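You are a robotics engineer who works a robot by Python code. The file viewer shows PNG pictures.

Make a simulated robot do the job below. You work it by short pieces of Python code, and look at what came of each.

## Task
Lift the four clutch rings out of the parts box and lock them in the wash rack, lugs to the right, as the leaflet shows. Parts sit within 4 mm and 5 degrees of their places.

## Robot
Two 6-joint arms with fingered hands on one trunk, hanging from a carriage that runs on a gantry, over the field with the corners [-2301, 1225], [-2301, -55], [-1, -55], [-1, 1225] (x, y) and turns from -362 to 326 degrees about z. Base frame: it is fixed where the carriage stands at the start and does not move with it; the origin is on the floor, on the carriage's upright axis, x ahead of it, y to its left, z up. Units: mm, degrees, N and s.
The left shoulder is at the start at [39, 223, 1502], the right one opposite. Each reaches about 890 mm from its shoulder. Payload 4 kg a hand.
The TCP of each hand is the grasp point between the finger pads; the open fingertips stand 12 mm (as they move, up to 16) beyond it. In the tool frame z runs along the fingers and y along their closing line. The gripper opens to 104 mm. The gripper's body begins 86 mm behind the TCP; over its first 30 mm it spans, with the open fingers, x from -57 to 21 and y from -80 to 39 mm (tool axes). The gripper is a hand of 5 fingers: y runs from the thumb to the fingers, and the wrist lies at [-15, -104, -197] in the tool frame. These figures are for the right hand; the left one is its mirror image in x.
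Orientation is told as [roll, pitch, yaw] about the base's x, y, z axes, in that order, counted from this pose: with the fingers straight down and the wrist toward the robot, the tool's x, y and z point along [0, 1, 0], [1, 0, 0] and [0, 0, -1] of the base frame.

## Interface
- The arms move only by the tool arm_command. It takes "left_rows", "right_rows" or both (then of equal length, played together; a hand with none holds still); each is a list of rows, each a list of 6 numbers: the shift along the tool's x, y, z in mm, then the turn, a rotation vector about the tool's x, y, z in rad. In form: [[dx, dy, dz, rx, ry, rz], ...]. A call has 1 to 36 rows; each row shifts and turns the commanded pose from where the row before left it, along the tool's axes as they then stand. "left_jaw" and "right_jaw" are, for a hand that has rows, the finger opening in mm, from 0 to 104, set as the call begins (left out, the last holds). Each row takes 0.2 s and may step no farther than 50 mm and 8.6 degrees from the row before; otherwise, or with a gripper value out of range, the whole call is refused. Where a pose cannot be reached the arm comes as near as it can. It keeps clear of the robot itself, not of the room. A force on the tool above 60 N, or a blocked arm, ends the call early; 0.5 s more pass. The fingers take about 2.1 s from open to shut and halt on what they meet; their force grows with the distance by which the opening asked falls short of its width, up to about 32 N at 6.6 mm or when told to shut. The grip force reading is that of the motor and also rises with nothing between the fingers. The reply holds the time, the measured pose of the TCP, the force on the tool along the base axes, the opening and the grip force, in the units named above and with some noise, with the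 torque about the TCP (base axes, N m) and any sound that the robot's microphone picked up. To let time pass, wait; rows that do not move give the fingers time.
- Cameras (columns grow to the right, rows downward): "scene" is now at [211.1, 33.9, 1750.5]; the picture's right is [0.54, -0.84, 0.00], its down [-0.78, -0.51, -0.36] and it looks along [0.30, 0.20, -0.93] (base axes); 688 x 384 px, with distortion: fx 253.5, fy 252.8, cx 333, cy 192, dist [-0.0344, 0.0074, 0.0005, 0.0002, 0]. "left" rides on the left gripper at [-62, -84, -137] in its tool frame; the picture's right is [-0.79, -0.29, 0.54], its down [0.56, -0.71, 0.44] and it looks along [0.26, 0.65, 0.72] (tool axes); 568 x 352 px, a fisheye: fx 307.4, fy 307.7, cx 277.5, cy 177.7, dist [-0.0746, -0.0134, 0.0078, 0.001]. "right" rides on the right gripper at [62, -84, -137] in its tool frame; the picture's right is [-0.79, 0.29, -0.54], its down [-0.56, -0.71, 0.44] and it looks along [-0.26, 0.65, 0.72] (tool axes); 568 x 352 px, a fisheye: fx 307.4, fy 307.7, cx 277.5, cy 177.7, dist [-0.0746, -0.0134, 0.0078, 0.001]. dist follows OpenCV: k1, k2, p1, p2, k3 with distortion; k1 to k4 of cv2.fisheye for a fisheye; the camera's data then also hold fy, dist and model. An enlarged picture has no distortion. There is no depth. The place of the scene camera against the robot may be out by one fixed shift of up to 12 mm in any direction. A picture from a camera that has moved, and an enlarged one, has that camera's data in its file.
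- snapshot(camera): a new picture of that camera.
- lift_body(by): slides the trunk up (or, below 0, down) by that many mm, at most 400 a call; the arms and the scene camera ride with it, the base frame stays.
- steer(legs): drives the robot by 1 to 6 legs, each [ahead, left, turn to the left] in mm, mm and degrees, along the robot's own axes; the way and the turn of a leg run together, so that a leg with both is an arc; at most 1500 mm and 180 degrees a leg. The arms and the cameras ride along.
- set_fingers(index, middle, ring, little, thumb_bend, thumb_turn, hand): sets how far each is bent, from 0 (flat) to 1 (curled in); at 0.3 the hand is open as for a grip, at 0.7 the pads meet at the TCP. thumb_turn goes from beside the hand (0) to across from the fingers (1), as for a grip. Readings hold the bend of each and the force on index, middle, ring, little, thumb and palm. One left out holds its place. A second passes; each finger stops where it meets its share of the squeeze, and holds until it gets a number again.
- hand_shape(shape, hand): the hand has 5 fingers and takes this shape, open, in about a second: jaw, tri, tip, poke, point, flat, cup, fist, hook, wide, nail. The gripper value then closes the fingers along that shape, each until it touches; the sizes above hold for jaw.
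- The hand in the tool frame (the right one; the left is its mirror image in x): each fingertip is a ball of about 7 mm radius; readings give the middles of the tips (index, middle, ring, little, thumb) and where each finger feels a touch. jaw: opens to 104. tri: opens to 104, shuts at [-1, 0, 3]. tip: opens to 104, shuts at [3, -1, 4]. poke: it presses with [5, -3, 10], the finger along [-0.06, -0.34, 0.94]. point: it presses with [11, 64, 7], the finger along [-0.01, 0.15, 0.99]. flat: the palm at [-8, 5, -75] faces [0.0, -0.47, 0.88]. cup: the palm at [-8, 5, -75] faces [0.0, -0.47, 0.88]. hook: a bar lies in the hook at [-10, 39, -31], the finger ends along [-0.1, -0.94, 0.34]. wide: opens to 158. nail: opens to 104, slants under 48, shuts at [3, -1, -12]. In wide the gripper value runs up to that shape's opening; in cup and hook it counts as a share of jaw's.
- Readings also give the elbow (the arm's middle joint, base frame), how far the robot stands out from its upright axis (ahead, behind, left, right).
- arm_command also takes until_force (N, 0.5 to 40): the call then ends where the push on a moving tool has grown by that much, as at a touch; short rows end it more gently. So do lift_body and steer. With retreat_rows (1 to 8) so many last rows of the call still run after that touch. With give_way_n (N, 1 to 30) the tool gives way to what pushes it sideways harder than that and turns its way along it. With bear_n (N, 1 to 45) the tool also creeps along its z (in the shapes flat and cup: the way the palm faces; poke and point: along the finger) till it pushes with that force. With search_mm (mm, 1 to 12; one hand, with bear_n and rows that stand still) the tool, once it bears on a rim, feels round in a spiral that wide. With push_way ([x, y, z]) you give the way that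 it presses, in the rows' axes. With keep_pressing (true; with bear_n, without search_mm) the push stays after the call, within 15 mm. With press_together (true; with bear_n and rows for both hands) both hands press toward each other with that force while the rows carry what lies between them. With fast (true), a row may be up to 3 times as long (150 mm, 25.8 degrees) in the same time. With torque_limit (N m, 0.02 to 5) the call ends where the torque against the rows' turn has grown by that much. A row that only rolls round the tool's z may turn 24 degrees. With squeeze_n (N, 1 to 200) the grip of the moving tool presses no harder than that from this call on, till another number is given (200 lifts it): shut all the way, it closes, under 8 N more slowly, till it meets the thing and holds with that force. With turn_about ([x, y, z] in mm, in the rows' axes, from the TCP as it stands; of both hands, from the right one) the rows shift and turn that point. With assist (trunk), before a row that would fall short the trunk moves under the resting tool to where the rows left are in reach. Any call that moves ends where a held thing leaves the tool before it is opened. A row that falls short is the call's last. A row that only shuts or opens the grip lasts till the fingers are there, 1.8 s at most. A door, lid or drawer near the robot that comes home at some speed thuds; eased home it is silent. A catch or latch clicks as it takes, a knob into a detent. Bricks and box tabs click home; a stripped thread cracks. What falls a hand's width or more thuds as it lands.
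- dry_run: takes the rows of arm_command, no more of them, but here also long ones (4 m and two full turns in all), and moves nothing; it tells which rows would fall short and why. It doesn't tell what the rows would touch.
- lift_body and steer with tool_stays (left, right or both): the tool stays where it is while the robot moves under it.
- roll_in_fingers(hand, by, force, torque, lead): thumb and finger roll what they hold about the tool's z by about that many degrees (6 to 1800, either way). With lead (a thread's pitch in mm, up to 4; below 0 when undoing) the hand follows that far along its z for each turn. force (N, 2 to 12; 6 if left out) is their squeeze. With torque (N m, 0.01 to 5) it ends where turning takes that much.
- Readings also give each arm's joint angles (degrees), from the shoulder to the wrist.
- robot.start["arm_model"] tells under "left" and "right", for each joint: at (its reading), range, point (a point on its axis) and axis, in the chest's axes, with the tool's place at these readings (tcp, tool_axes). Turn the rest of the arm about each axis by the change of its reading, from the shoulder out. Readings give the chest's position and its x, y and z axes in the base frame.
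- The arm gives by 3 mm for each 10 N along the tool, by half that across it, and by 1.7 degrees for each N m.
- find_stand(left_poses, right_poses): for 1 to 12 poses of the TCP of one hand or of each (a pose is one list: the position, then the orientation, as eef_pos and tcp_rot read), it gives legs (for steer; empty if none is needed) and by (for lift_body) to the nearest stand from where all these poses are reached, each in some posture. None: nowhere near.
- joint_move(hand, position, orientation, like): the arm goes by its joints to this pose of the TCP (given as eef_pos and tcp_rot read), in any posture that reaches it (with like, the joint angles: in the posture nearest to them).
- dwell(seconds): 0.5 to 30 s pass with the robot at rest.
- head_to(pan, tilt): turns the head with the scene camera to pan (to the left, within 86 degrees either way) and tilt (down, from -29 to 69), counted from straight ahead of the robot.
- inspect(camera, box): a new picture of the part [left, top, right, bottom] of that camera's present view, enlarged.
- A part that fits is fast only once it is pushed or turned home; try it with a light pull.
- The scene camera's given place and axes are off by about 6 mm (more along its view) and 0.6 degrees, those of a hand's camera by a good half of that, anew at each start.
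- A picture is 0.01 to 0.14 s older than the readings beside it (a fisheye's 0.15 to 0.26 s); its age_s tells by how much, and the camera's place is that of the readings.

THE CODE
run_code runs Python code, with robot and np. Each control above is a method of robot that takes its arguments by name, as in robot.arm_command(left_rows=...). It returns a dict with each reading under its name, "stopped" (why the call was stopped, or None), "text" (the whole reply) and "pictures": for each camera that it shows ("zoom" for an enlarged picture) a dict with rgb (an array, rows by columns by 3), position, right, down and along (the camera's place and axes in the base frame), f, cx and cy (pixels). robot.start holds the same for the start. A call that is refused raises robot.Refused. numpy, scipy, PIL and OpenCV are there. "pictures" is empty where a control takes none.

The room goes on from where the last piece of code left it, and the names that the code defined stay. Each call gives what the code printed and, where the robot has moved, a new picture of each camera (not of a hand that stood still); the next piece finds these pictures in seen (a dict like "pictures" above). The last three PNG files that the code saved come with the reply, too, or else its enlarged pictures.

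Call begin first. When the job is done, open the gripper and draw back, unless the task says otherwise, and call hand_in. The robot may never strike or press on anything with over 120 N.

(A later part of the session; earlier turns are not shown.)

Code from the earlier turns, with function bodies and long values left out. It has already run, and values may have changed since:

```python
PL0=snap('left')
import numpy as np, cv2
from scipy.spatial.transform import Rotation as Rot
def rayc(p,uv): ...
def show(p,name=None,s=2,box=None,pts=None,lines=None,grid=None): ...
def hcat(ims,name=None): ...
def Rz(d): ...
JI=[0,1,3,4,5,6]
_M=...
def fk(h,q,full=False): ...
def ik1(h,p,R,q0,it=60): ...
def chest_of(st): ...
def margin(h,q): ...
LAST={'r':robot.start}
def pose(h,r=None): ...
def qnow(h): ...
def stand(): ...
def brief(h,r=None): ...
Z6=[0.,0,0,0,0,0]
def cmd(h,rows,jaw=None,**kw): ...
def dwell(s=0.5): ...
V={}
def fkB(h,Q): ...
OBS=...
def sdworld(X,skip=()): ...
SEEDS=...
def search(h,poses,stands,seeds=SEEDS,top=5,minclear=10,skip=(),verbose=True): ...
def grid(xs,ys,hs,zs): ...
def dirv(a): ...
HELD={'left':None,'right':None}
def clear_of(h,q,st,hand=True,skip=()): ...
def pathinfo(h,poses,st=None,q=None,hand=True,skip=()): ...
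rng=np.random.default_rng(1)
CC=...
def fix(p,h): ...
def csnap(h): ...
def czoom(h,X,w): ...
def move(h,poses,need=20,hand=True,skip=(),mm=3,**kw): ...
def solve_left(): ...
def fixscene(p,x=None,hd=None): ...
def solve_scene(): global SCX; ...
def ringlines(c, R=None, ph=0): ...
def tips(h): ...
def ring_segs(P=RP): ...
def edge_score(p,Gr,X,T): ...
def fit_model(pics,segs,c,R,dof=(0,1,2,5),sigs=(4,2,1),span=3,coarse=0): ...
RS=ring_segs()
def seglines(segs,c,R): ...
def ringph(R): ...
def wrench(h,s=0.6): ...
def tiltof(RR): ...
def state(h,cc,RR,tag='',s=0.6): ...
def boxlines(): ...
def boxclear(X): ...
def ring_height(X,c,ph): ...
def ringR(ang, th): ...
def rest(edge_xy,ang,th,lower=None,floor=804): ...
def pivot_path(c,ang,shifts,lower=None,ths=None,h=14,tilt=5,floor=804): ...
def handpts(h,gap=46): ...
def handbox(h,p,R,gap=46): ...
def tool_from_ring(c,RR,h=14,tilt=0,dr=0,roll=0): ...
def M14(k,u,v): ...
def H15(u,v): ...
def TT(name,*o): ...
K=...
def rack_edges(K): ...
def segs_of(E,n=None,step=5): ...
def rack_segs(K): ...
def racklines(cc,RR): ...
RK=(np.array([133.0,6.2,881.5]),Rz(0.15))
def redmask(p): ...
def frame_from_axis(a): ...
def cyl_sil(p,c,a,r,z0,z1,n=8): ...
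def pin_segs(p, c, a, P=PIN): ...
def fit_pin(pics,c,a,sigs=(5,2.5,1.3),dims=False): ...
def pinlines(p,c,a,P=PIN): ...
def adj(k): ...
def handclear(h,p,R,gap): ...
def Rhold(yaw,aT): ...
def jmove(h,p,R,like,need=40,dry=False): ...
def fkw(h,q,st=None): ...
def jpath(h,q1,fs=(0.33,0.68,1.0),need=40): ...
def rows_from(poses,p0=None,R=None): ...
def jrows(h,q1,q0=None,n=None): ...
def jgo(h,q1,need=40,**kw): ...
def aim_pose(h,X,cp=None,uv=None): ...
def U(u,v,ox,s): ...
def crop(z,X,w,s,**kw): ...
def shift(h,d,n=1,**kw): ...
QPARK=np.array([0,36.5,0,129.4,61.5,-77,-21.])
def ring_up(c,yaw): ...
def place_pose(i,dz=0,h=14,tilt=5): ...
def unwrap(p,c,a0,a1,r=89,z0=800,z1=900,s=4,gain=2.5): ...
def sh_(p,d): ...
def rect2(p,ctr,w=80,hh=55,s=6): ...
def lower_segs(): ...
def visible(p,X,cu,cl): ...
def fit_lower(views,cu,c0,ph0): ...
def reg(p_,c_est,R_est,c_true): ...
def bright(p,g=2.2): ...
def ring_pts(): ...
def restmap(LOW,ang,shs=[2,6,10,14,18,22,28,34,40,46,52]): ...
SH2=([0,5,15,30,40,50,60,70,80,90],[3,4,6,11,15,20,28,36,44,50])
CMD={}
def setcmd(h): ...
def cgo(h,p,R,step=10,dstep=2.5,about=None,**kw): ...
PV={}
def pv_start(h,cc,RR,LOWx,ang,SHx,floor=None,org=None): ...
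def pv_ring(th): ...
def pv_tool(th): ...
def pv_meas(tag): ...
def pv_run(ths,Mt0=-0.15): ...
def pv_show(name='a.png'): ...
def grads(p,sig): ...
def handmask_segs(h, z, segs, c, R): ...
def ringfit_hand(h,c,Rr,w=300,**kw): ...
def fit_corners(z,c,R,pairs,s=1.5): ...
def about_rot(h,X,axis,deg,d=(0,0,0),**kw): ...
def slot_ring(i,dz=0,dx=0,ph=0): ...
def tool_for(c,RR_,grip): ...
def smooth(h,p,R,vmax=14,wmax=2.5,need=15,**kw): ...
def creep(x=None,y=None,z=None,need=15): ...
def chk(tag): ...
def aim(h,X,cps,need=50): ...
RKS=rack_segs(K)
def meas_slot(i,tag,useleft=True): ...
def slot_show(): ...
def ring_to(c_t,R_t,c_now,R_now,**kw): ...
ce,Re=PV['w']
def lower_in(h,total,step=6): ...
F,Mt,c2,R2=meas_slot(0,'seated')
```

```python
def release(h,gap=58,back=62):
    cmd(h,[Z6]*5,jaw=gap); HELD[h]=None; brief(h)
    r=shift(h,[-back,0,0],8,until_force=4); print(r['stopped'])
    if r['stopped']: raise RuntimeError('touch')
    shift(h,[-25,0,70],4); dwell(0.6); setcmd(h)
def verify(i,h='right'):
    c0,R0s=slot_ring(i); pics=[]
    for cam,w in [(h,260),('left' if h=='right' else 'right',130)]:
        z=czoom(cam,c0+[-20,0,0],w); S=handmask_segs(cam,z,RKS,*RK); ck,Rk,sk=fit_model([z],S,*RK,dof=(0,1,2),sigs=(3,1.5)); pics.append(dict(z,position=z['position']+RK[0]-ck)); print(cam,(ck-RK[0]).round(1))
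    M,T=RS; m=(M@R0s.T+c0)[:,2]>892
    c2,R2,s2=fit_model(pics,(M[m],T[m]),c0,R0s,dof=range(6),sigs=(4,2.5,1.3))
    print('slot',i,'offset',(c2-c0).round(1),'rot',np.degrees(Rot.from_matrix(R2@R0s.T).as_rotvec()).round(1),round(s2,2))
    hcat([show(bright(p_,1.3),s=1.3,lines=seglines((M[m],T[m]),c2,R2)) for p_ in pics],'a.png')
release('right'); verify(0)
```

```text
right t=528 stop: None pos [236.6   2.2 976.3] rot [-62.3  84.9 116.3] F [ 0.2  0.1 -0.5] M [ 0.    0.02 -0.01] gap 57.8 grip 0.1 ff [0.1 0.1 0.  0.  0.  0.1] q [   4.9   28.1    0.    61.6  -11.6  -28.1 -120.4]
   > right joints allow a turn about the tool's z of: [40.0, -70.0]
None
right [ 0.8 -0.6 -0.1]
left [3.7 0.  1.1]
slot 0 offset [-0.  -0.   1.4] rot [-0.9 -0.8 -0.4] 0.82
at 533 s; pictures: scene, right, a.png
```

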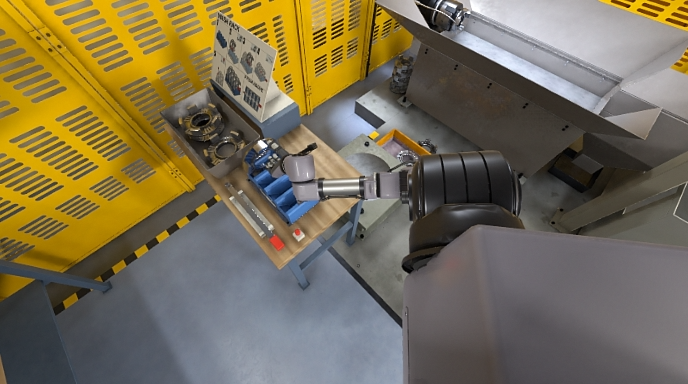

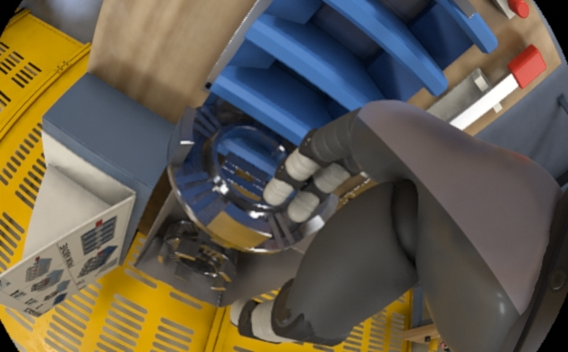

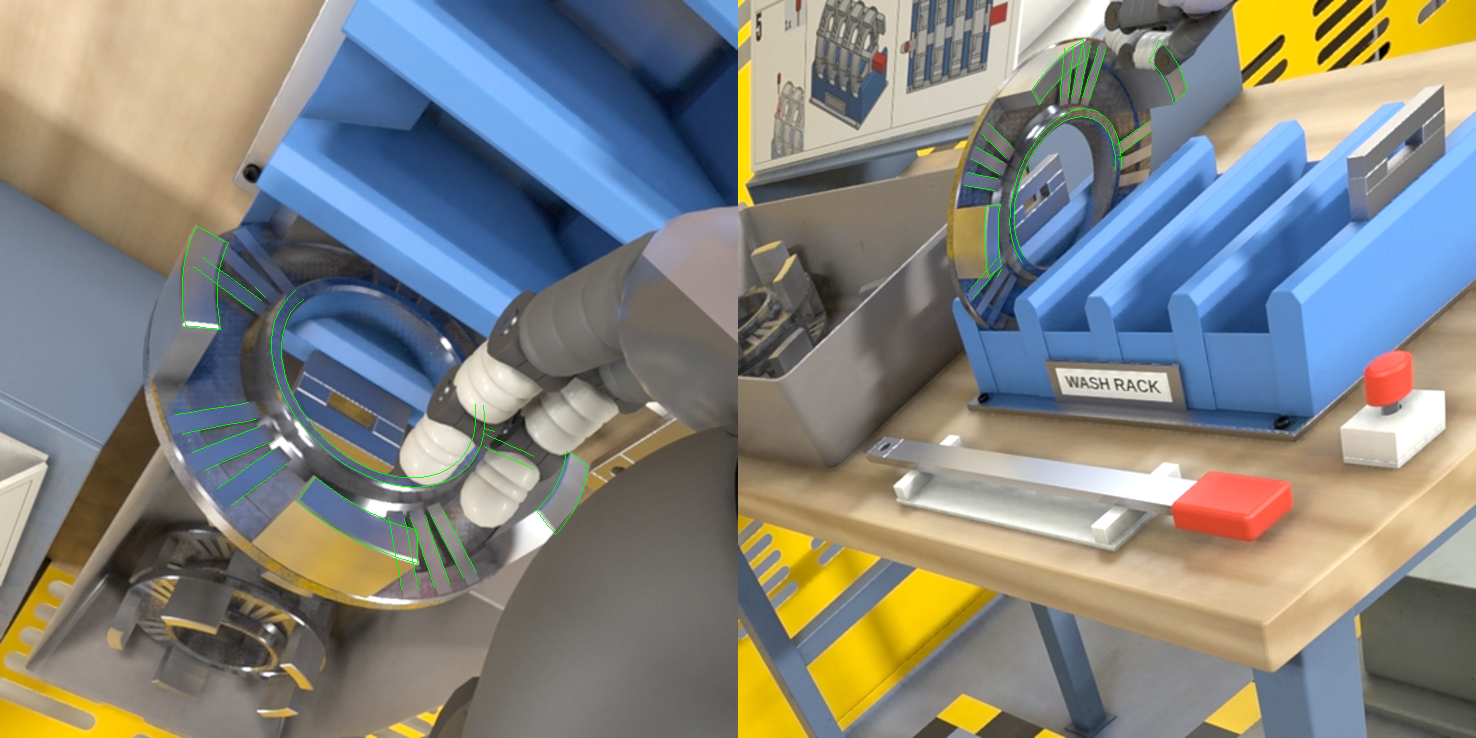

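```python
OBS['rings']=([212,-84,800],[262,96,998])
cF=np.array([663.3,81.3,848.9])
zsF=czoom('scene',cF+[-10,10,-10],75); c_s,R_s,s=fit_model([zsF],RS,cF+[-4,-3,3],Rz(-3.9),coarse=8); print(c_s,ringph(R_s),s)
def reg2(p_,c_true,ph):
    c_,R_,s_=fit_model([p_],RS,c_true,Rz(ph),coarse=3); return dict(p_,position=p_['position']+c_true-c_)
views=[dict(zsF,position=zsF['position']+cF-c_s),reg2(V['j2'],cF,-3.9)]
cFL,phFL,sc,sg_=fit_lower(views,cF,np.array([666,79,806.]),45.); print('far lower',cFL,phFL,sc)
hcat([show(bright(p_,1.7),s=1.3,lines=seglines(S_,cFL,Rz(phFL))) for p_,S_ in zip(views,sg_)],'a.png')
LOWF=(np.r_[cFL[:2],806.3],phFL)
restmap(LOWF,phFL-144,[6,10,14,18,22,28,34,40])
for a_ in [phFL-144,phFL-72]: print(a_,[(tl,round(handbox('right',*tool_from_ring(np.r_[cFL[:2],849],ringR(a_,0),14,tl),50))) for tl in [0,5,8]])
G=grid([-3,-60,-120,-180],np.arange(-50,701,75),np.arange(-30,91,10),[1200,1270,1340,1410,1480])
SD=[[-11,57,0,76,89,-82,-113],[30,50,0,66,77,-100,-80],[40,20,0,50,20,-100,-70],[40,0,0,50,-55,-110,-80]]
for a_ in [phFL-144]:
    P=pivot_path(cFL,a_,SH2,LOWF,tilt=4,h=14,ths=[0,15,30,45,60,75,85])
    for nm,pp in [('0-85',P),('0-45',[(P[0][0]+[0,0,80],P[0][1])]+P[:4]),('45-85',P[3:]),('0-60',P[:5]),('60-85',P[4:]),('30-85',P[2:])]:
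        print(a_,nm); search('right',pp,G,seeds=SD,top=3,minclear=0)
```

```text
[652.67  75.86 853.5 ] -3.8097905797492886 0.991792021521416
far lower [667.23  77.92 805.27] 43.378817723235755 0.7796027528853442
0.5 6:z849(77,31)b16 10:z849(74,30)b12 14:z849(61,48)b9 18:z848(-6,86)b5 22:z848(-6,88)b1 28:z848(-5,79)b-5 34:z848(-6,82)b-11 40:z848(-5,78)b-17
6 6:z848(78,31)b20 10:z848(74,30)b16 14:z847(63,46)b12 18:z841(-6,84)b7 22:z841(-6,80)b3 28:z842(-5,82)b-2 34:z842(-6,80)b-8 40:z843(-5,82)b-14
15 6:z847(78,31)b21 10:z848(75,30)b22 14:z846(66,40)b22 18:z840(52,57)b17 22:z829(-6,84)b11 28:z831(-5,80)b6 34:z832(-6,83)b-0 40:z834(-6,83)b-6
22 6:z847(78,32)b20 10:z847(75,30)b23 14:z846(69,35)b23 18:z841(52,57)b23 22:z832(50,59)b22 28:z822(-6,88)b14 34:z825(49,0)b9 40:z827(48,0)b3
30 6:z846(79,32)b13 10:z846(75,30)b17 14:z846(71,30)b21 18:z841(57,52)b24 22:z835(51,58)b24 28:z824(51,59)b23 34:z822(46,0)b23 40:z827(48,0)b18
40 6:z845(80,32)b6 10:z846(76,30)b10 14:z846(73,29)b14 18:z842(70,34)b17 22:z837(67,38)b20 28:z830(68,37)b24 34:z822(67,39)b24 40:z826(49,0)b26
50 6:z845(81,33)b-1 10:z845(77,31)b3 14:z846(73,30)b7 18:z843(72,29)b10 22:z840(72,29)b14 28:z834(71,33)b19 34:z829(68,37)b24 40:z826(49,0)b25
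60 6:z844(82,33)b-8 10:z845(78,31)b-4 14:z845(74,30)b0 18:z843(69,35)b4 22:z841(74,30)b8 28:z838(71,33)b13 34:z834(70,34)b18 40:z830(72,33)b23
70 6:z842(82,34)b-13 10:z845(79,32)b-9 14:z845(75,30)b-5 18:z845(71,32)b-1 22:z843(71,33)b3 28:z840(70,34)b8 34:z838(72,33)b13 40:z836(72,33)b19
80 6:z832(82,33)b-19 10:z845(80,32)b-13 14:z845(76,30)b-9 18:z846(72,29)b-5 22:z845(72,29)b-2 28:z843(71,32)b4 34:z841(72,33)b10 40:z840(71,33)b15
90 6:z818(85,0)b-27 10:z845(81,33)b-18 14:z845(77,31)b-14 18:z846(73,30)b-10 22:z846(73,30)b-6 28:z846(72,29)b-1 34:z844(73,33)b5 40:z844(73,33)b11
-100.62118227676424 [(0, -1), (5, 1), (8, 3)]
-28.621182276764245 [(0, 6), (5, 8), (8, 10)]
-100.62118227676424 0-85
  n 9
   [  -3.  250.   60. 1480.] mm 11 sv 23 cl 29 [ -22.   57.    0.   37.  132.  -52. -106.] [ 29.  31.   0.  26.  -8. -99. -44.]
   [  -3.  250.   60. 1480.] mm 11 sv 23 cl 29 [ -22.   57.    0.   37.  132.  -52. -106.] [ 29.  31.   0.  26.  -8. -99. -44.]
   [  -3.  325.   40. 1410.] mm 7 sv 32 cl 29 [ -2.  58.   0.  51. 101. -64. -89.] [  43.   19.    0.   26.  -28. -102.  -55.]
-100.62118227676424 0-45
  n 61
   [ -60.   25.   60. 1480.] mm 28 sv 35 cl 21 [-15.  59.   0.  74.  91. -43. -51.] [ 33.  32.   0.  39.  19. -87. -43.]
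   [  -3.  175.   20. 1410.] mm 23 sv 37 cl 29 [ 30.  23.   0.  69.  50. -87. -66.] [ 52.  -0.   0.  32. -10. -90. -59.]
   [ -60.   25.   70. 1480.] mm 24 sv 31 cl 29 [-42.  75.   0.  71. 139. -26. -75.] [ 11.  46.   0.  56.  40. -87. -33.]
-100.62118227676424 45-85
  n 52
   [  -3.  550.   40. 1410.] mm 22 sv 29 cl 107 [ -3.  64.   0.  54.  59. -77. -70.] [ 26.  39.   0.  35. -12. -92. -65.]
   [  -3.  400.   50. 1480.] mm 20 sv 23 cl 107 [-19.  62.   0.  69.  61. -70. -46.] [ 28.  33.   0.  25. -12. -91. -52.]
   [  -3.  475.   40. 1410.] mm 15 sv 38 cl 107 [ -5.  62.   0.  68.  55. -82. -57.] [ 29.  33.   0.  39. -17. -98. -62.]
-100.62118227676424 0-60
  n 56
   [  -3.  175.   40. 1480.] mm 21 sv 34 cl 29 [ 10.  39.   0.  52.  76. -60. -79.] [ 42.  14.   0.  31. -10. -91. -49.]
   [ -60.  100.   70. 1480.] mm 21 sv 27 cl 29 [-19.  57.   0.  39. 127. -46. -93.] [ 19.  43.   0.  42.  25. -94. -40.]
   [  -3.  250.   60. 1480.] mm 19 sv 26 cl 29 [ -22.   57.    0.   37.  132.  -52. -106.] [ -6.  50.   0.  72.  38. -95. -32.]
-100.62118227676424 60-85
  n 80
   [  -3.  550.   40. 1410.] mm 22 sv 35 cl 107 [  6.  56.   0.  56.  33. -88. -64.] [ 26.  39.   0.  35. -12. -92. -65.]
   [  -3.  475.   60. 1480.] mm 25 sv 30 cl 107 [-41.  68.   0.  63.  68. -63. -41.] [ -2.  48.   0.  41.  17. -90. -48.]
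   [  -3.  625.   30. 1340.] mm 24 sv 30 cl 107 [ 34.  49.   0.  40.  12. -90. -84.] [ 41.  37.   0.  29. -24. -89. -75.]
-100.62118227676424 30-85
  n 34
   [  -3.  400.   50. 1480.] mm 20 sv 23 cl 107 [-26.  66.   0.  62.  85. -54. -63.] [ 28.  33.   0.  25. -12. -91. -52.]
   [  -3.  475.   40. 1410.] mm 15 sv 31 cl 107 [-11.  68.   0.  60.  79. -68. -70.] [ 29.  33.   0.  39. -17. -98. -62.]
   [  -3.  550.   30. 1340.] mm 14 sv 22 cl 107 [ 28.  58.   0.  43.  52. -88. -88.] [ 39.  31.   0.  38. -26. -98. -73.]
at 533 s; pictures: a.png
```

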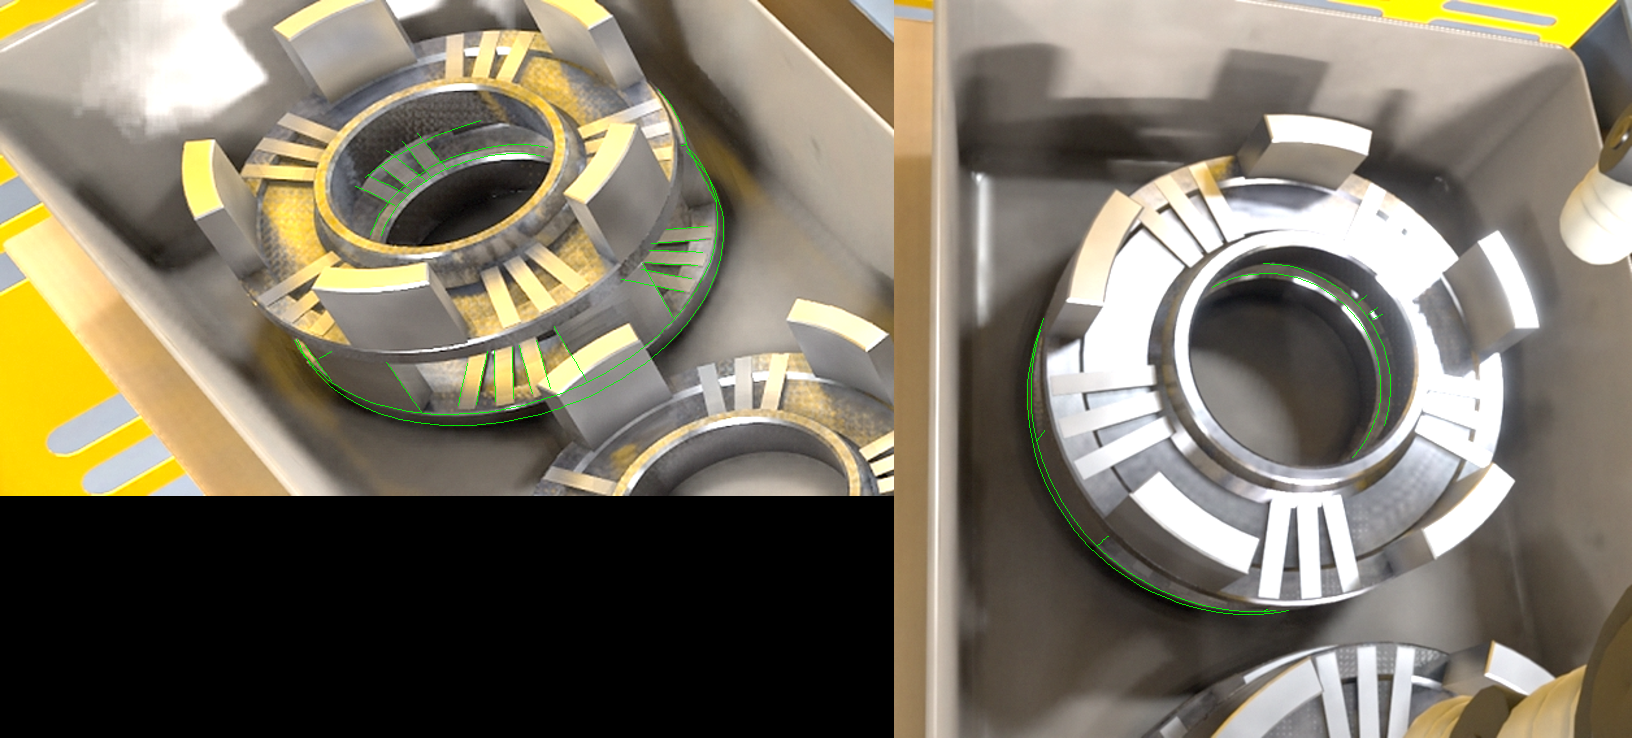

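```python
restmap(LOWF,phFL-72,[6,10,14,18,22,28])
SH3=([0,5,15,30,50,70,80,90],[3,4,6,8,10,14,18,24])
P=pivot_path(cFL,phFL-72,SH3,LOWF,tilt=5,h=14,ths=[0,15,30,45,60,75,85])
for h,hs in [('right',np.arange(20,131,10)),('left',np.arange(-130,-19,10))]:
    G=grid([-3,-70],np.arange(-50,601,65),hs,[1200,1270,1340,1410,1480])
    for nm,pp in [('0-85',P),('0-30',P[:3]),('30-85',P[2:])]:
        print(h,nm); search(h,pp,G,top=3,minclear=0)
P=pivot_path(cFL,phFL-144,SH2,LOWF,tilt=5,h=14,ths=[0,15,30,45,60,75,85])
G=grid([-3,-30],np.arange(150,451,25),np.arange(30,76,5),[1400,1430,1460,1490,1520])
print('-100 fine'); search('right',P,G,seeds=SD,top=6,minclear=0)
```

```text
0.5 6:z849(77,31)b13 10:z849(74,30)b9 14:z849(61,48)b6 18:z848(-6,86)b2 22:z848(-6,88)b-1 28:z848(-5,79)b-7
6 6:z848(78,31)b16 10:z848(74,30)b13 14:z847(63,46)b9 18:z841(-6,84)b5 22:z841(-6,80)b1 28:z842(-5,82)b-4
15 6:z847(78,31)b25 10:z848(75,30)b22 14:z846(66,40)b18 18:z840(52,57)b13 22:z829(-6,84)b8 28:z831(-5,80)b3
22 6:z847(78,32)b25 10:z847(75,30)b27 14:z846(69,35)b27 18:z841(52,57)b23 22:z832(50,59)b18 28:z822(-6,88)b10
30 6:z846(79,32)b22 10:z846(75,30)b24 14:z846(71,30)b26 18:z841(57,52)b27 22:z835(51,58)b28 28:z824(51,59)b23
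40 6:z845(80,32)b18 10:z846(76,30)b20 14:z846(73,29)b22 18:z842(70,34)b23 22:z837(67,38)b24 28:z830(68,37)b26
50 6:z845(81,33)b13 10:z845(77,31)b15 14:z846(73,30)b17 18:z843(72,29)b18 22:z840(72,29)b20 28:z834(71,33)b22
60 6:z844(82,33)b8 10:z845(78,31)b10 14:z845(74,30)b12 18:z843(69,35)b14 22:z841(74,30)b15 28:z838(71,33)b17
70 6:z842(82,34)b3 10:z845(79,32)b5 14:z845(75,30)b7 18:z845(71,32)b9 22:z843(71,33)b11 28:z840(70,34)b13
80 6:z832(82,33)b-3 10:z845(80,32)b1 14:z845(76,30)b3 18:z846(72,29)b5 22:z845(72,29)b6 28:z843(71,32)b9
90 6:z818(85,0)b-17 10:z845(81,33)b-4 14:z845(77,31)b-2 18:z846(73,30)b0 22:z846(73,30)b2 28:z846(72,29)b5
right 0-85
  none
right 0-30
  n 2
   [  -3.   80.   60. 1340.] mm 13 sv 19 cl 27 [  28.   51.    0.   38.   69. -102. -129.] [-18.  76.   0.  99.  75. -74. -83.]
   [  -3.  145.   50. 1270.] mm 9 sv 20 cl 7 [  44.   53.    0.   17. -129.  106.   28.] [   8.   68.    0.   77. -111.   94.   67.]
right 30-85
  n 120
   [  -3.  275.   50. 1480.] mm 39 sv 59 cl 65 [  -8.   53.    0.   72.   58.  -73. -117.] [-24.  21.   0.  97. -36. -73. -81.]
   [  -3.  340.   40. 1480.] mm 35 sv 57 cl 60 [  11.   44.    0.   60.   45.  -80. -132.] [-20.  20.   0.  95. -36. -65. -89.]
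   [  -3.  210.   50. 1480.] mm 33 sv 67 cl 49 [   1.   45.    0.   73.   48.  -80. -114.] [-15.  12.   0.  93. -42. -75. -87.]
left 0-85
  none
left 0-30
  none
left 30-85
  n 119
   [  -3.  405.  -90. 1480.] mm 25 sv 44 cl 83 [  14.   46.    0.   51.   47.  -78. -147.] [-30.  31.   0.  96. -31. -56. -83.]
   [  -3.  275.  -80. 1480.] mm 25 sv 59 cl 83 [  -1.   48.    0.   72.   51.  -79. -143.] [-41.  32.   0. 101. -38. -48. -80.]
   [  -3.  470.  -90. 1410.] mm 25 sv 38 cl 82 [  28.   44.    0.   47.   39.  -87. -147.] [-21.  35.   0. 103. -21. -67. -94.]
-100 fine
  n 48
   [  -3.  300.   50. 1460.] mm 11 sv 19 cl 33 [  -9.   57.    0.   38.  113.  -59. -100.] [ 38.  26.   0.  20. -20. -96. -48.]
   [  -3.  375.   35. 1400.] mm 10 sv 15 cl 33 [ 18.  53.   0.  33.  86. -74. -99.] [ 46.  18.   0.  22. -32. -98. -57.]
   [  -3.  350.   45. 1430.] mm 9 sv 15 cl 33 [  -0.   58.    0.   33.  107.  -66. -103.] [  34.   26.    0.   32.  -21. -102.  -54.]
   [  -3.  300.   55. 1460.] mm 9 sv 20 cl 33 [ -16.   58.    0.   34.  125.  -58. -106.] [  27.   31.    0.   33.  -10. -102.  -48.]
   [  -3.  350.   35. 1400.] mm 9 sv 19 cl 33 [ 11.  53.   0.  45.  89. -71. -91.] [ 49.  16.   0.  17. -34. -97. -55.]
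   [ -30.  300.   55. 1430.] mm 9 sv 16 cl 33 [ -13.   61.    0.   32.  123.  -61. -104.] [  34.   33.    0.   27.  -13. -101.  -51.]
at 533 s; pictures: none, as the robot has not moved
```

```python
def pivot_path(c,ang,shifts,lower=None,ths=None,h=14,tilt=5,floor=804,roll=0):
    u=dirv(ang)[:2]; out=[]
    for th in (ths if ths is not None else np.arange(0,91,15)):
        sh=np.interp(th,*shifts); cc_,RR_,ct,bc=rest(np.array(c[:2])-u*(89-sh),ang,max(th,0.01),lower,floor); out.append(tool_from_ring(cc_,RR_,h,tilt,roll=roll))
    return out
ths=[0,15,30,45,60,75,85]; SAVE=dict(OBS); sdw=sdworld
G=grid([-3],np.arange(-50,301,25),np.arange(45,101,5),[1260,1300,1340,1380,1420])
for roll in [0,-10,10]:
    P=pivot_path(cFL,phFL-72,SH3,LOWF,tilt=6,h=14,ths=ths,roll=roll)
    for k in [0,80,160]:
        pp=[(p_-[0,0,k*min(th/45,1)],R_) for (p_,R_),th in zip(P,ths)]
        print('roll',roll,'rise',k); search('right',pp,G,seeds=[[28,51,0,38,69,-102,-129]],top=2,minclear=-500)
```

```text
roll 0 rise 0
  n 16
   [  -3.  175.   50. 1300.] mm 2 sv 0 cl 28 [  36.   49.    0.   38.   59. -109. -134.] [-64. 137.   0. 135.  41. -84.   3.]
   [  -3.    0.   70. 1380.] mm 6 sv 2 cl -5 [  29.   52.    0.   24.   69.  -93. -133.] [  -3.   15.    0.  100.  -40. -103.  -89.]
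roll 0 rise 80
  n 89
   [  -3.    0.   75. 1380.] mm 18 sv 15 cl 2 [  10.   59.    0.   35.   88.  -90. -128.] [ -9.  17.   0.  90. -35. -96. -75.]
   [  -3.   50.   65. 1340.] mm 15 sv 28 cl -55 [  15.   57.    0.   47.   81.  -97. -122.] [ -7.  12.   0.  97. -42. -94. -87.]
roll 0 rise 160
  n 142
   [  -3.   25.   70. 1340.] mm 23 sv 29 cl -61 [   5.   62.    0.   50.   92.  -92. -120.] [ -7.  12.   0.  81. -41. -87. -74.]
   [  -3.    0.   70. 1340.] mm 21 sv 29 cl -61 [  11.   59.    0.   49.   87.  -94. -119.] [ -3.  11.   0.  78. -43. -86. -74.]
roll -10 rise 0
  n 63
   [  -3.   50.   60. 1380.] mm 17 sv 22 cl -30 [  23.   49.    0.   39.   75.  -92. -135.] [  -7.    8.    0.  105.  -45.  -88. -102.]
   [  -3.    0.   65. 1380.] mm 15 sv 27 cl -33 [  18.   52.    0.   43.   81.  -88. -130.] [ -4.   9.   0. 102. -45. -91. -99.]
roll -10 rise 80
  n 128
   [  -3.    0.   70. 1380.] mm 27 sv 30 cl -30 [   4.   59.    0.   48.   95.  -83. -129.] [-10.  12.   0.  92. -42. -85. -84.]
   [  -3.   75.   60. 1340.] mm 24 sv 34 cl -66 [  11.   58.    0.   54.   88.  -91. -128.] [-12.  10.   0. 102. -44. -83. -96.]
roll -10 rise 160
  n 184
   [  -3.    0.   65. 1300.] mm 28 sv 39 cl -77 [   4.   65.    0.   64.   98.  -86. -117.] [ -5.   7.   0.  88. -47. -81. -89.]
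   [  -3.    0.   65. 1340.] mm 27 sv 38 cl -71 [  10.   58.    0.   56.   90.  -88. -122.] [ -4.   6.   0.  80. -49. -76. -83.]
roll 10 rise 0
  n 1
   [  -3.  100.   60. 1300.] mm 3 sv 5 cl 36 [  32.   51.    0.   38.   61. -111. -123.] [-62. 144.   0. 129.  64. -75.   9.]
roll 10 rise 80
  n 19
   [  -3.    0.   75. 1340.] mm 5 sv 8 cl 6 [  21.   58.    0.   30.   75. -101. -123.] [  -4.   20.    0.   92.  -31. -108.  -73.]
   [  -3.   50.   70. 1340.] mm 7 sv 7 cl -13 [  25.   56.    0.   29.   69. -103. -126.] [  -7.   18.    0.   95.  -34. -105.  -76.]
roll 10 rise 160
  n 63
   [  -3.   75.   70. 1300.] mm 14 sv 21 cl -56 [   4.   66.    0.   49.   92. -101. -116.] [-10.  18.   0.  91. -33. -99. -71.]
   [  -3.   50.   70. 1300.] mm 12 sv 25 cl -59 [   9.   64.    0.   48.   87. -103. -114.] [ -6.  16.   0.  88. -35. -99. -72.]
at 533 s; pictures: none, as the robot has not moved
```

```python
shift('right',[0,0,120],4)
st=stand(); c,C=chest_of(st)
ql=qnow('left'); found=None
cands=[]
N=150000; lo,hi=_M['left']['rng'].T
Q=np.c_[rng.uniform(-20,50,N),rng.uniform(10,60,N),np.zeros(N),rng.uniform(40,130,N),rng.uniform(0,140,N),rng.uniform(-108,-30,N),rng.uniform(-120,80,N)]
p_,R_,_,_=fkB('left',Q); cp=p_+R_@CC['left'][0]; Rc=R_@CC['left'][1]
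dcam=np.einsum('nji,nj->ni',Rc,np.array([0,0,-250.])-cp); dist=np.linalg.norm(dcam,axis=1); want=rayc(PL0,(420,120))[0]
ang_=np.degrees(np.arccos(dcam@want/dist)); ok=(ang_<22)&(np.hypot(p_[:,0],p_[:,1])>380)&(cp[:,2]<-180)&(cp[:,2]>-450)
idx=np.where(ok)[0]; print(len(idx)); k=idx[np.argmin(np.abs(Q[idx]-ql).max(1))]; print(Q[k],cp[k],p_[k])
jgo('left',Q[k]); dwell(0.6); zt=csnap('left')
L=[np.linspace(c+C@[x_,y_,0],c+C@[x_,y_,-600],13) for x_,y_ in [(0,0)]]
show(zt,'a.png',s=2,lines=L,pts=[c+C@[x_,y_,z_] for z_ in range(0,-601,-100) for x_,y_ in [(0,0)]])
```

```text
249
[   9.53   26.11    0.    103.13  104.33 -106.71  -47.26] [ 347.32  339.7  -274.49] [ 353.85  185.   -362.31]
jgo clear 359
left t=537 stop: None pos [-417.3  539.  1118.1] rot [-27.9 -30.  -44.5] F [-0.4  0.5 -0.1] M [-0.02  0.03  0.02] gap 38.4 grip 0.0 ff [0.1 0.  0.  0.1 0.  0. ] q [   9.6   26.     0.   103.   104.4 -106.9  -47.4]
   > left joints allow a turn about the tool's z of: [10.0, -90.0]
at 538 s; pictures: scene, right, left, a.png
```

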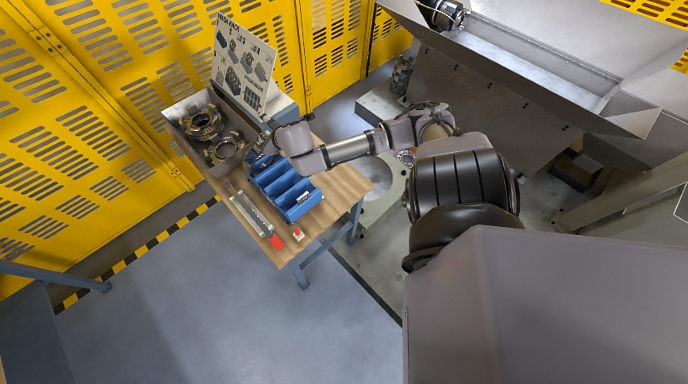

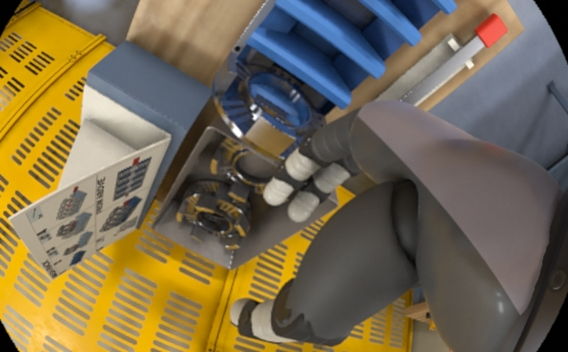

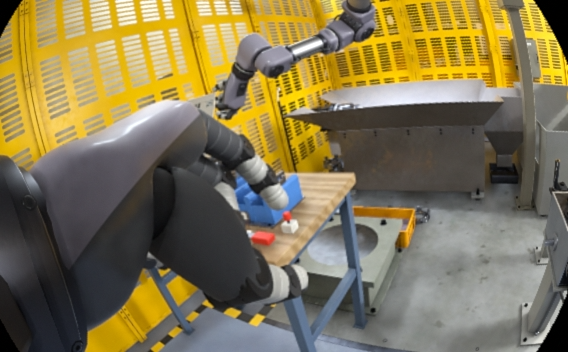

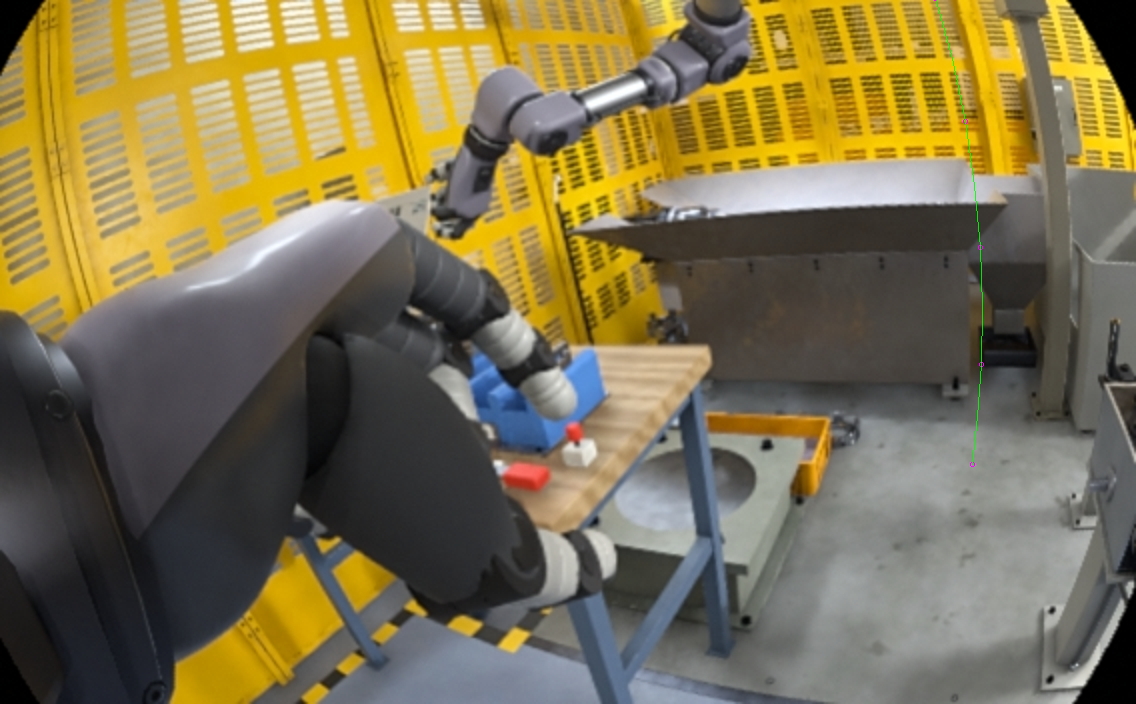

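```python
jgo('left',QPARK)
angF=phFL-72
def staged_check(h,P,stands,q0):
    q=np.array(q0,float)
    for (p_,R_),st_ in zip(P,stands):
        c,C=chest_of(st_); q,e=ik1(h,C.T@(p_-c),C.T@R_,q,80); pp,RR_,pts,axs=fk(h,q,True); J=np.c_[np.cross(axs[JI],pp-pts[JI]),200*axs[JI]]
        print(st_,'e %.1f'%e,q.round(0),'mm %.0f sv %.0f cl %.0f'%(margin(h,q),np.linalg.svd(J,compute_uv=False)[-1],clear_of(h,q,st_,hand=False)))
ths=[0,0,15,15,30,30,45,45,60,75,85]; P=pivot_path(cFL,angF,SH3,LOWF,tilt=6,h=14,ths=ths)
zs=[1340,1340,1340,1420,1420,1480,1480,1500,1500,1500,1500]
P[0]=(P[0][0]+[0,0,70],P[0][1])
for b in [(-3,25,70),(-3,60,68)]:
    staged_check('right',P,[b+(z_,) for z_ in zs],[5,62,0,50,92,-92,-120]); print()
g1=tool_from_ring(cF,ringR(212.1,0),15,4); g2=tool_from_ring(np.r_[cFL[:2],849],ringR(184,0),15,4)
G=grid([-3,-60],[25,100,175,250],[20,35,50,70],[1380,1440,1500])
res=search('right',[(g1[0]+[0,0,130],g1[1]),g1,g2,(g2[0]+[0,0,130],g2[1])],G,seeds=SEEDS[[0,4]],top=6,minclear=10)
print(qnow('right'))
```

```text
jgo clear 359
left t=541 stop: None pos [-400.   651.8 1151.1] rot [ -0.1  -9.8 -10.1] F [ 0.2  0.  -0.3] M [ 0.02 -0.03  0.  ] gap 38.4 grip 0.1 ff [0.1 0.1 0.  0.  0.1 0.1] q [  0.   36.6   0.  129.3  61.6 -77.  -21. ]
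   > left joints allow a turn about the tool's z of: [60.0, -70.0]
(-3, 25, 70, 1340) e 0.0 [ -12.   77.    0.   63.  113.  -85. -114.] mm 30 sv 26 cl 77
(-3, 25, 70, 1340) e 0.0 [   5.   62.    0.   50.   92.  -92. -120.] mm 23 sv 29 cl 40
(-3, 25, 70, 1340) e 0.0 [ -34.   87.    0.   80.  112.  -59. -103.] mm 32 sv 13 cl 86
(-3, 25, 70, 1420) e 0.0 [  -9.   61.    0.   68.   82.  -75. -106.] mm 40 sv 45 cl 76
(-3, 25, 70, 1420) e 0.0 [-26.  70.   0.  92.  70. -64. -80.] mm 40 sv 35 cl 69
(-3, 25, 70, 1480) e 0.0 [-14.  54.   0.  80.  57. -71. -90.] mm 44 sv 61 cl 75
(-3, 25, 70, 1480) e 0.0 [-17.  48.   0.  94.  34. -79. -75.] mm 36 sv 65 cl 55
(-3, 25, 70, 1500) e 0.0 [-15.  45.   0.  90.  31. -78. -78.] mm 37 sv 72 cl 65
(-3, 25, 70, 1500) e 0.0 [-12.  32.   0.  93.   3. -87. -76.] mm 28 sv 84 cl 62
(-3, 25, 70, 1500) e 0.0 [ -9.  19.   0.  88. -25. -88. -77.] mm 27 sv 99 cl 78
(-3, 25, 70, 1500) e 0.0 [ -7.  12.   0.  81. -41. -86. -74.] mm 29 sv 100 cl 74

(-3, 60, 68, 1340) e 0.0 [ -13.   78.    0.   63.  114.  -86. -117.] mm 29 sv 25 cl 92
(-3, 60, 68, 1340) e 0.0 [   4.   63.    0.   49.   92.  -92. -123.] mm 23 sv 28 cl 40
(-3, 60, 68, 1340) e 0.2 [ -47.   97.    0.   79.  129.  -50. -113.] mm 19 sv 0 cl 86
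(-3, 60, 68, 1420) e 0.0 [ -11.   62.    0.   69.   84.  -74. -109.] mm 41 sv 44 cl 86
(-3, 60, 68, 1420) e 0.0 [-32.  74.   0.  93.  74. -59. -81.] mm 34 sv 28 cl 93
(-3, 60, 68, 1480) e 0.0 [-17.  56.   0.  81.  59. -69. -91.] mm 46 sv 59 cl 87
(-3, 60, 68, 1480) e 0.0 [-21.  51.   0.  96.  35. -76. -75.] mm 39 sv 61 cl 66
(-3, 60, 68, 1500) e 0.0 [-18.  47.   0.  92.  32. -75. -78.] mm 40 sv 70 cl 75
(-3, 60, 68, 1500) e 0.0 [-16.  34.   0.  96.   4. -85. -76.] mm 30 sv 82 cl 69
(-3, 60, 68, 1500) e 0.0 [-12.  20.   0.  91. -24. -87. -77.] mm 28 sv 98 cl 83
(-3, 60, 68, 1500) e 0.0 [-10.  13.   0.  84. -41. -85. -74.] mm 30 sv 100 cl 73

  n 41
   [ -60.  250.   35. 1500.] mm 47 sv 52 cl 40 [ -8.  47.   0.  90.  45. -48.   3.] [ -5.  35.   0.  93.  15. -60.  38.]
   [  -3.  250.   35. 1500.] mm 40 sv 57 cl 40 [-22.  51.   0. 101.  39. -43.  17.] [-16.  36.   0. 104.  12. -60.  46.]
   [ -60.  175.   35. 1500.] mm 39 sv 62 cl 40 [  0.  35.   0.  90.  33. -58.   4.] [  3.  23.   0.  91.   5. -66.  35.]
   [ -60.  250.   35. 1440.] mm 42 sv 59 cl 40 [-14.  58.   0.  99.  49. -49.  14.] [ -7.  43.   0. 102.  21. -67.  44.]
   [ -60.  100.   50. 1500.] mm 46 sv 58 cl 40 [-20.  49.   0.  98.  29. -46.  33.] [-11.  35.   0.  98.   7. -66.  57.]
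   [  -3.  175.   35. 1500.] mm 37 sv 69 cl 40 [-11.  36.   0. 102.  29. -57.  12.] [ -6.  21.   0. 101.   2. -68.  38.]
[-24.7  57.7   0.  115.1   1.2 -59.9 -96.7]
at 541 s; pictures: scene, left
```

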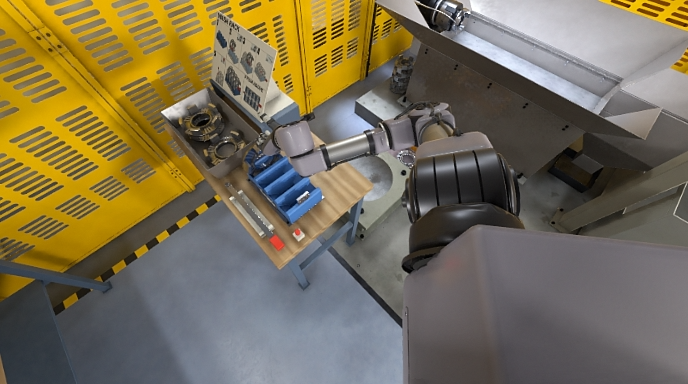

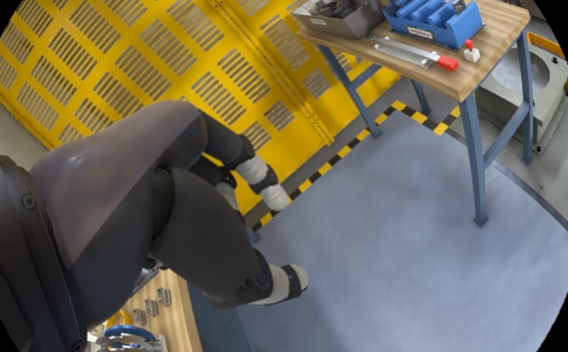

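```python
import inspect as _ins
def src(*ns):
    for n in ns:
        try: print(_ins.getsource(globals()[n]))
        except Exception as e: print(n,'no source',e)
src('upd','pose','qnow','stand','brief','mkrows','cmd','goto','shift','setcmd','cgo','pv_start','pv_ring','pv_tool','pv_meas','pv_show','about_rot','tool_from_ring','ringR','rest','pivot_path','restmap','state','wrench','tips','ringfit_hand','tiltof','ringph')
```

```text
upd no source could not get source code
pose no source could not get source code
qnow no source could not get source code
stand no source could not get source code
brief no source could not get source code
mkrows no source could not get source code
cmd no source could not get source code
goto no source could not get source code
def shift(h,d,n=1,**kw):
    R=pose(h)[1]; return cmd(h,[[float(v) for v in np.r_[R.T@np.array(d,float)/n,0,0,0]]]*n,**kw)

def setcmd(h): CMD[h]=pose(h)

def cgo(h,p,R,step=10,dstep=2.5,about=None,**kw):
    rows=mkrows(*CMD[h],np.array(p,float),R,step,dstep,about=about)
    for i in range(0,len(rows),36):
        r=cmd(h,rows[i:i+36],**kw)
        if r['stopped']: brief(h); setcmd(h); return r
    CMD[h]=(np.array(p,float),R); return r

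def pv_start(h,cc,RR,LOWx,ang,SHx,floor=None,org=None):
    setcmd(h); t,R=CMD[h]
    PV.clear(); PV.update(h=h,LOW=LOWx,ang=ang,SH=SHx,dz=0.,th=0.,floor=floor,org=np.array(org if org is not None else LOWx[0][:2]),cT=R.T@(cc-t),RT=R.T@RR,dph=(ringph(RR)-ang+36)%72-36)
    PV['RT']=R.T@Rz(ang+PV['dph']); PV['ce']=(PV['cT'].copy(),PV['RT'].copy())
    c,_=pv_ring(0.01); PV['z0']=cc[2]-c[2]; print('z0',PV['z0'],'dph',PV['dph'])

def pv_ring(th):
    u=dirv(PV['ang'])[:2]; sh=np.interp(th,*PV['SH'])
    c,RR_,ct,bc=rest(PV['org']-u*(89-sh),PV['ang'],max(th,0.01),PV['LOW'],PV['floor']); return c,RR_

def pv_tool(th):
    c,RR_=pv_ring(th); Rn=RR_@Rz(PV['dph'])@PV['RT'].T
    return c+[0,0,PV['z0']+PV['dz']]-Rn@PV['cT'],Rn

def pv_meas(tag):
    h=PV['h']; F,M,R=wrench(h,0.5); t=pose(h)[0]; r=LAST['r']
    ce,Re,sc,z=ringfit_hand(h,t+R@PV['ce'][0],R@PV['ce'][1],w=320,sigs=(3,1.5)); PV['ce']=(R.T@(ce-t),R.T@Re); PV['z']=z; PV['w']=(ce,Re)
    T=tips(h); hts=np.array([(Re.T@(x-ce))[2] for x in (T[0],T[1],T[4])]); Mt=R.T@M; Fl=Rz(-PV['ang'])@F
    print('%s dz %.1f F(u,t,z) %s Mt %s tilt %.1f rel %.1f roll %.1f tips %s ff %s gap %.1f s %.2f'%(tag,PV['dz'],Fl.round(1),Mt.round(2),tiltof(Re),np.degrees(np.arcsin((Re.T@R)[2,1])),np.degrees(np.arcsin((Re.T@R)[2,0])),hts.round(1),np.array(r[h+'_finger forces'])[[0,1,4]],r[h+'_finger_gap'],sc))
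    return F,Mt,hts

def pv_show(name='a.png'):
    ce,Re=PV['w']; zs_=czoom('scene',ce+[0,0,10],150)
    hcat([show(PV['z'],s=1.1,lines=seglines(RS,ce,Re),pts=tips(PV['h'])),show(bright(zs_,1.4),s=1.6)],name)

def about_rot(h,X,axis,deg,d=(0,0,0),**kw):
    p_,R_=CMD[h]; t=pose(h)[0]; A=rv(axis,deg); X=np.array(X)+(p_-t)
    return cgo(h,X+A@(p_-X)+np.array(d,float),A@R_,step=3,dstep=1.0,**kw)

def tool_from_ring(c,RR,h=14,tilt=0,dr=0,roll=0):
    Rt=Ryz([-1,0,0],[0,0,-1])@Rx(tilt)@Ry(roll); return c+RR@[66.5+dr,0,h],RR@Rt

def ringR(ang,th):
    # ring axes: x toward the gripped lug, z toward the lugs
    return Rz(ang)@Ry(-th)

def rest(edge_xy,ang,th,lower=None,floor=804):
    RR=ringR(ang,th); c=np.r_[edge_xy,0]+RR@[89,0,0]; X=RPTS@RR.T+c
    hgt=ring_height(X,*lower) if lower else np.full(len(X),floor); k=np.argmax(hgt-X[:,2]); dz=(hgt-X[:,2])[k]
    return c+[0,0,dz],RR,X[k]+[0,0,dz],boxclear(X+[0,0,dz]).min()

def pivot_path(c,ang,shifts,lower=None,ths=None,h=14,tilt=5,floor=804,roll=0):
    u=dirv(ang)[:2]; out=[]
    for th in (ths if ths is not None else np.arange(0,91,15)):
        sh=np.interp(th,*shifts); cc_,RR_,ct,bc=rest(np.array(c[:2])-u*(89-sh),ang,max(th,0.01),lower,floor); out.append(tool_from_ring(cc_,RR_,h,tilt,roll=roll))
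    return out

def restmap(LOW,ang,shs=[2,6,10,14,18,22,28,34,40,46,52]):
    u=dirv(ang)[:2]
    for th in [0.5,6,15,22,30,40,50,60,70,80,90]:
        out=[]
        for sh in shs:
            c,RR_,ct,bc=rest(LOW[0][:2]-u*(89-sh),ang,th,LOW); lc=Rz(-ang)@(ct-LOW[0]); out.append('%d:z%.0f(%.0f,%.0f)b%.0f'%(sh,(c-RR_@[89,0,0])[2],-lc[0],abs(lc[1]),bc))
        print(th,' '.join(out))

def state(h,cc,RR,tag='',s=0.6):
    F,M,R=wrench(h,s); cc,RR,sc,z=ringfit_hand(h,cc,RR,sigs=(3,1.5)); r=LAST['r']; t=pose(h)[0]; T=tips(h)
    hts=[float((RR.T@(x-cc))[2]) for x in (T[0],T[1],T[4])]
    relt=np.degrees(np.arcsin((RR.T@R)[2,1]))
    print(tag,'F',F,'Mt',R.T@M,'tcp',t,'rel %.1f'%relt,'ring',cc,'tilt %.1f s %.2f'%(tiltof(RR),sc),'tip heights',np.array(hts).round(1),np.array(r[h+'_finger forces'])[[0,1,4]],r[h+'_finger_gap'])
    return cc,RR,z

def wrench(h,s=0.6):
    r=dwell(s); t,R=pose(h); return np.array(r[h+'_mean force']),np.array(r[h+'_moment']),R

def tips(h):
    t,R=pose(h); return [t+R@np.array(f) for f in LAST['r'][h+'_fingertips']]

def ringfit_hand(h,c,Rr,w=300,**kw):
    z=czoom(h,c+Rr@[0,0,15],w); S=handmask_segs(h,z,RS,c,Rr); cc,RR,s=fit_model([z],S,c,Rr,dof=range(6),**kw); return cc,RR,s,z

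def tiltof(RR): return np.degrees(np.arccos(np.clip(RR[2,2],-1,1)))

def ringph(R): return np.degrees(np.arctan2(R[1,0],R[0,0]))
at 541 s; pictures: none, as the robot has not moved
```

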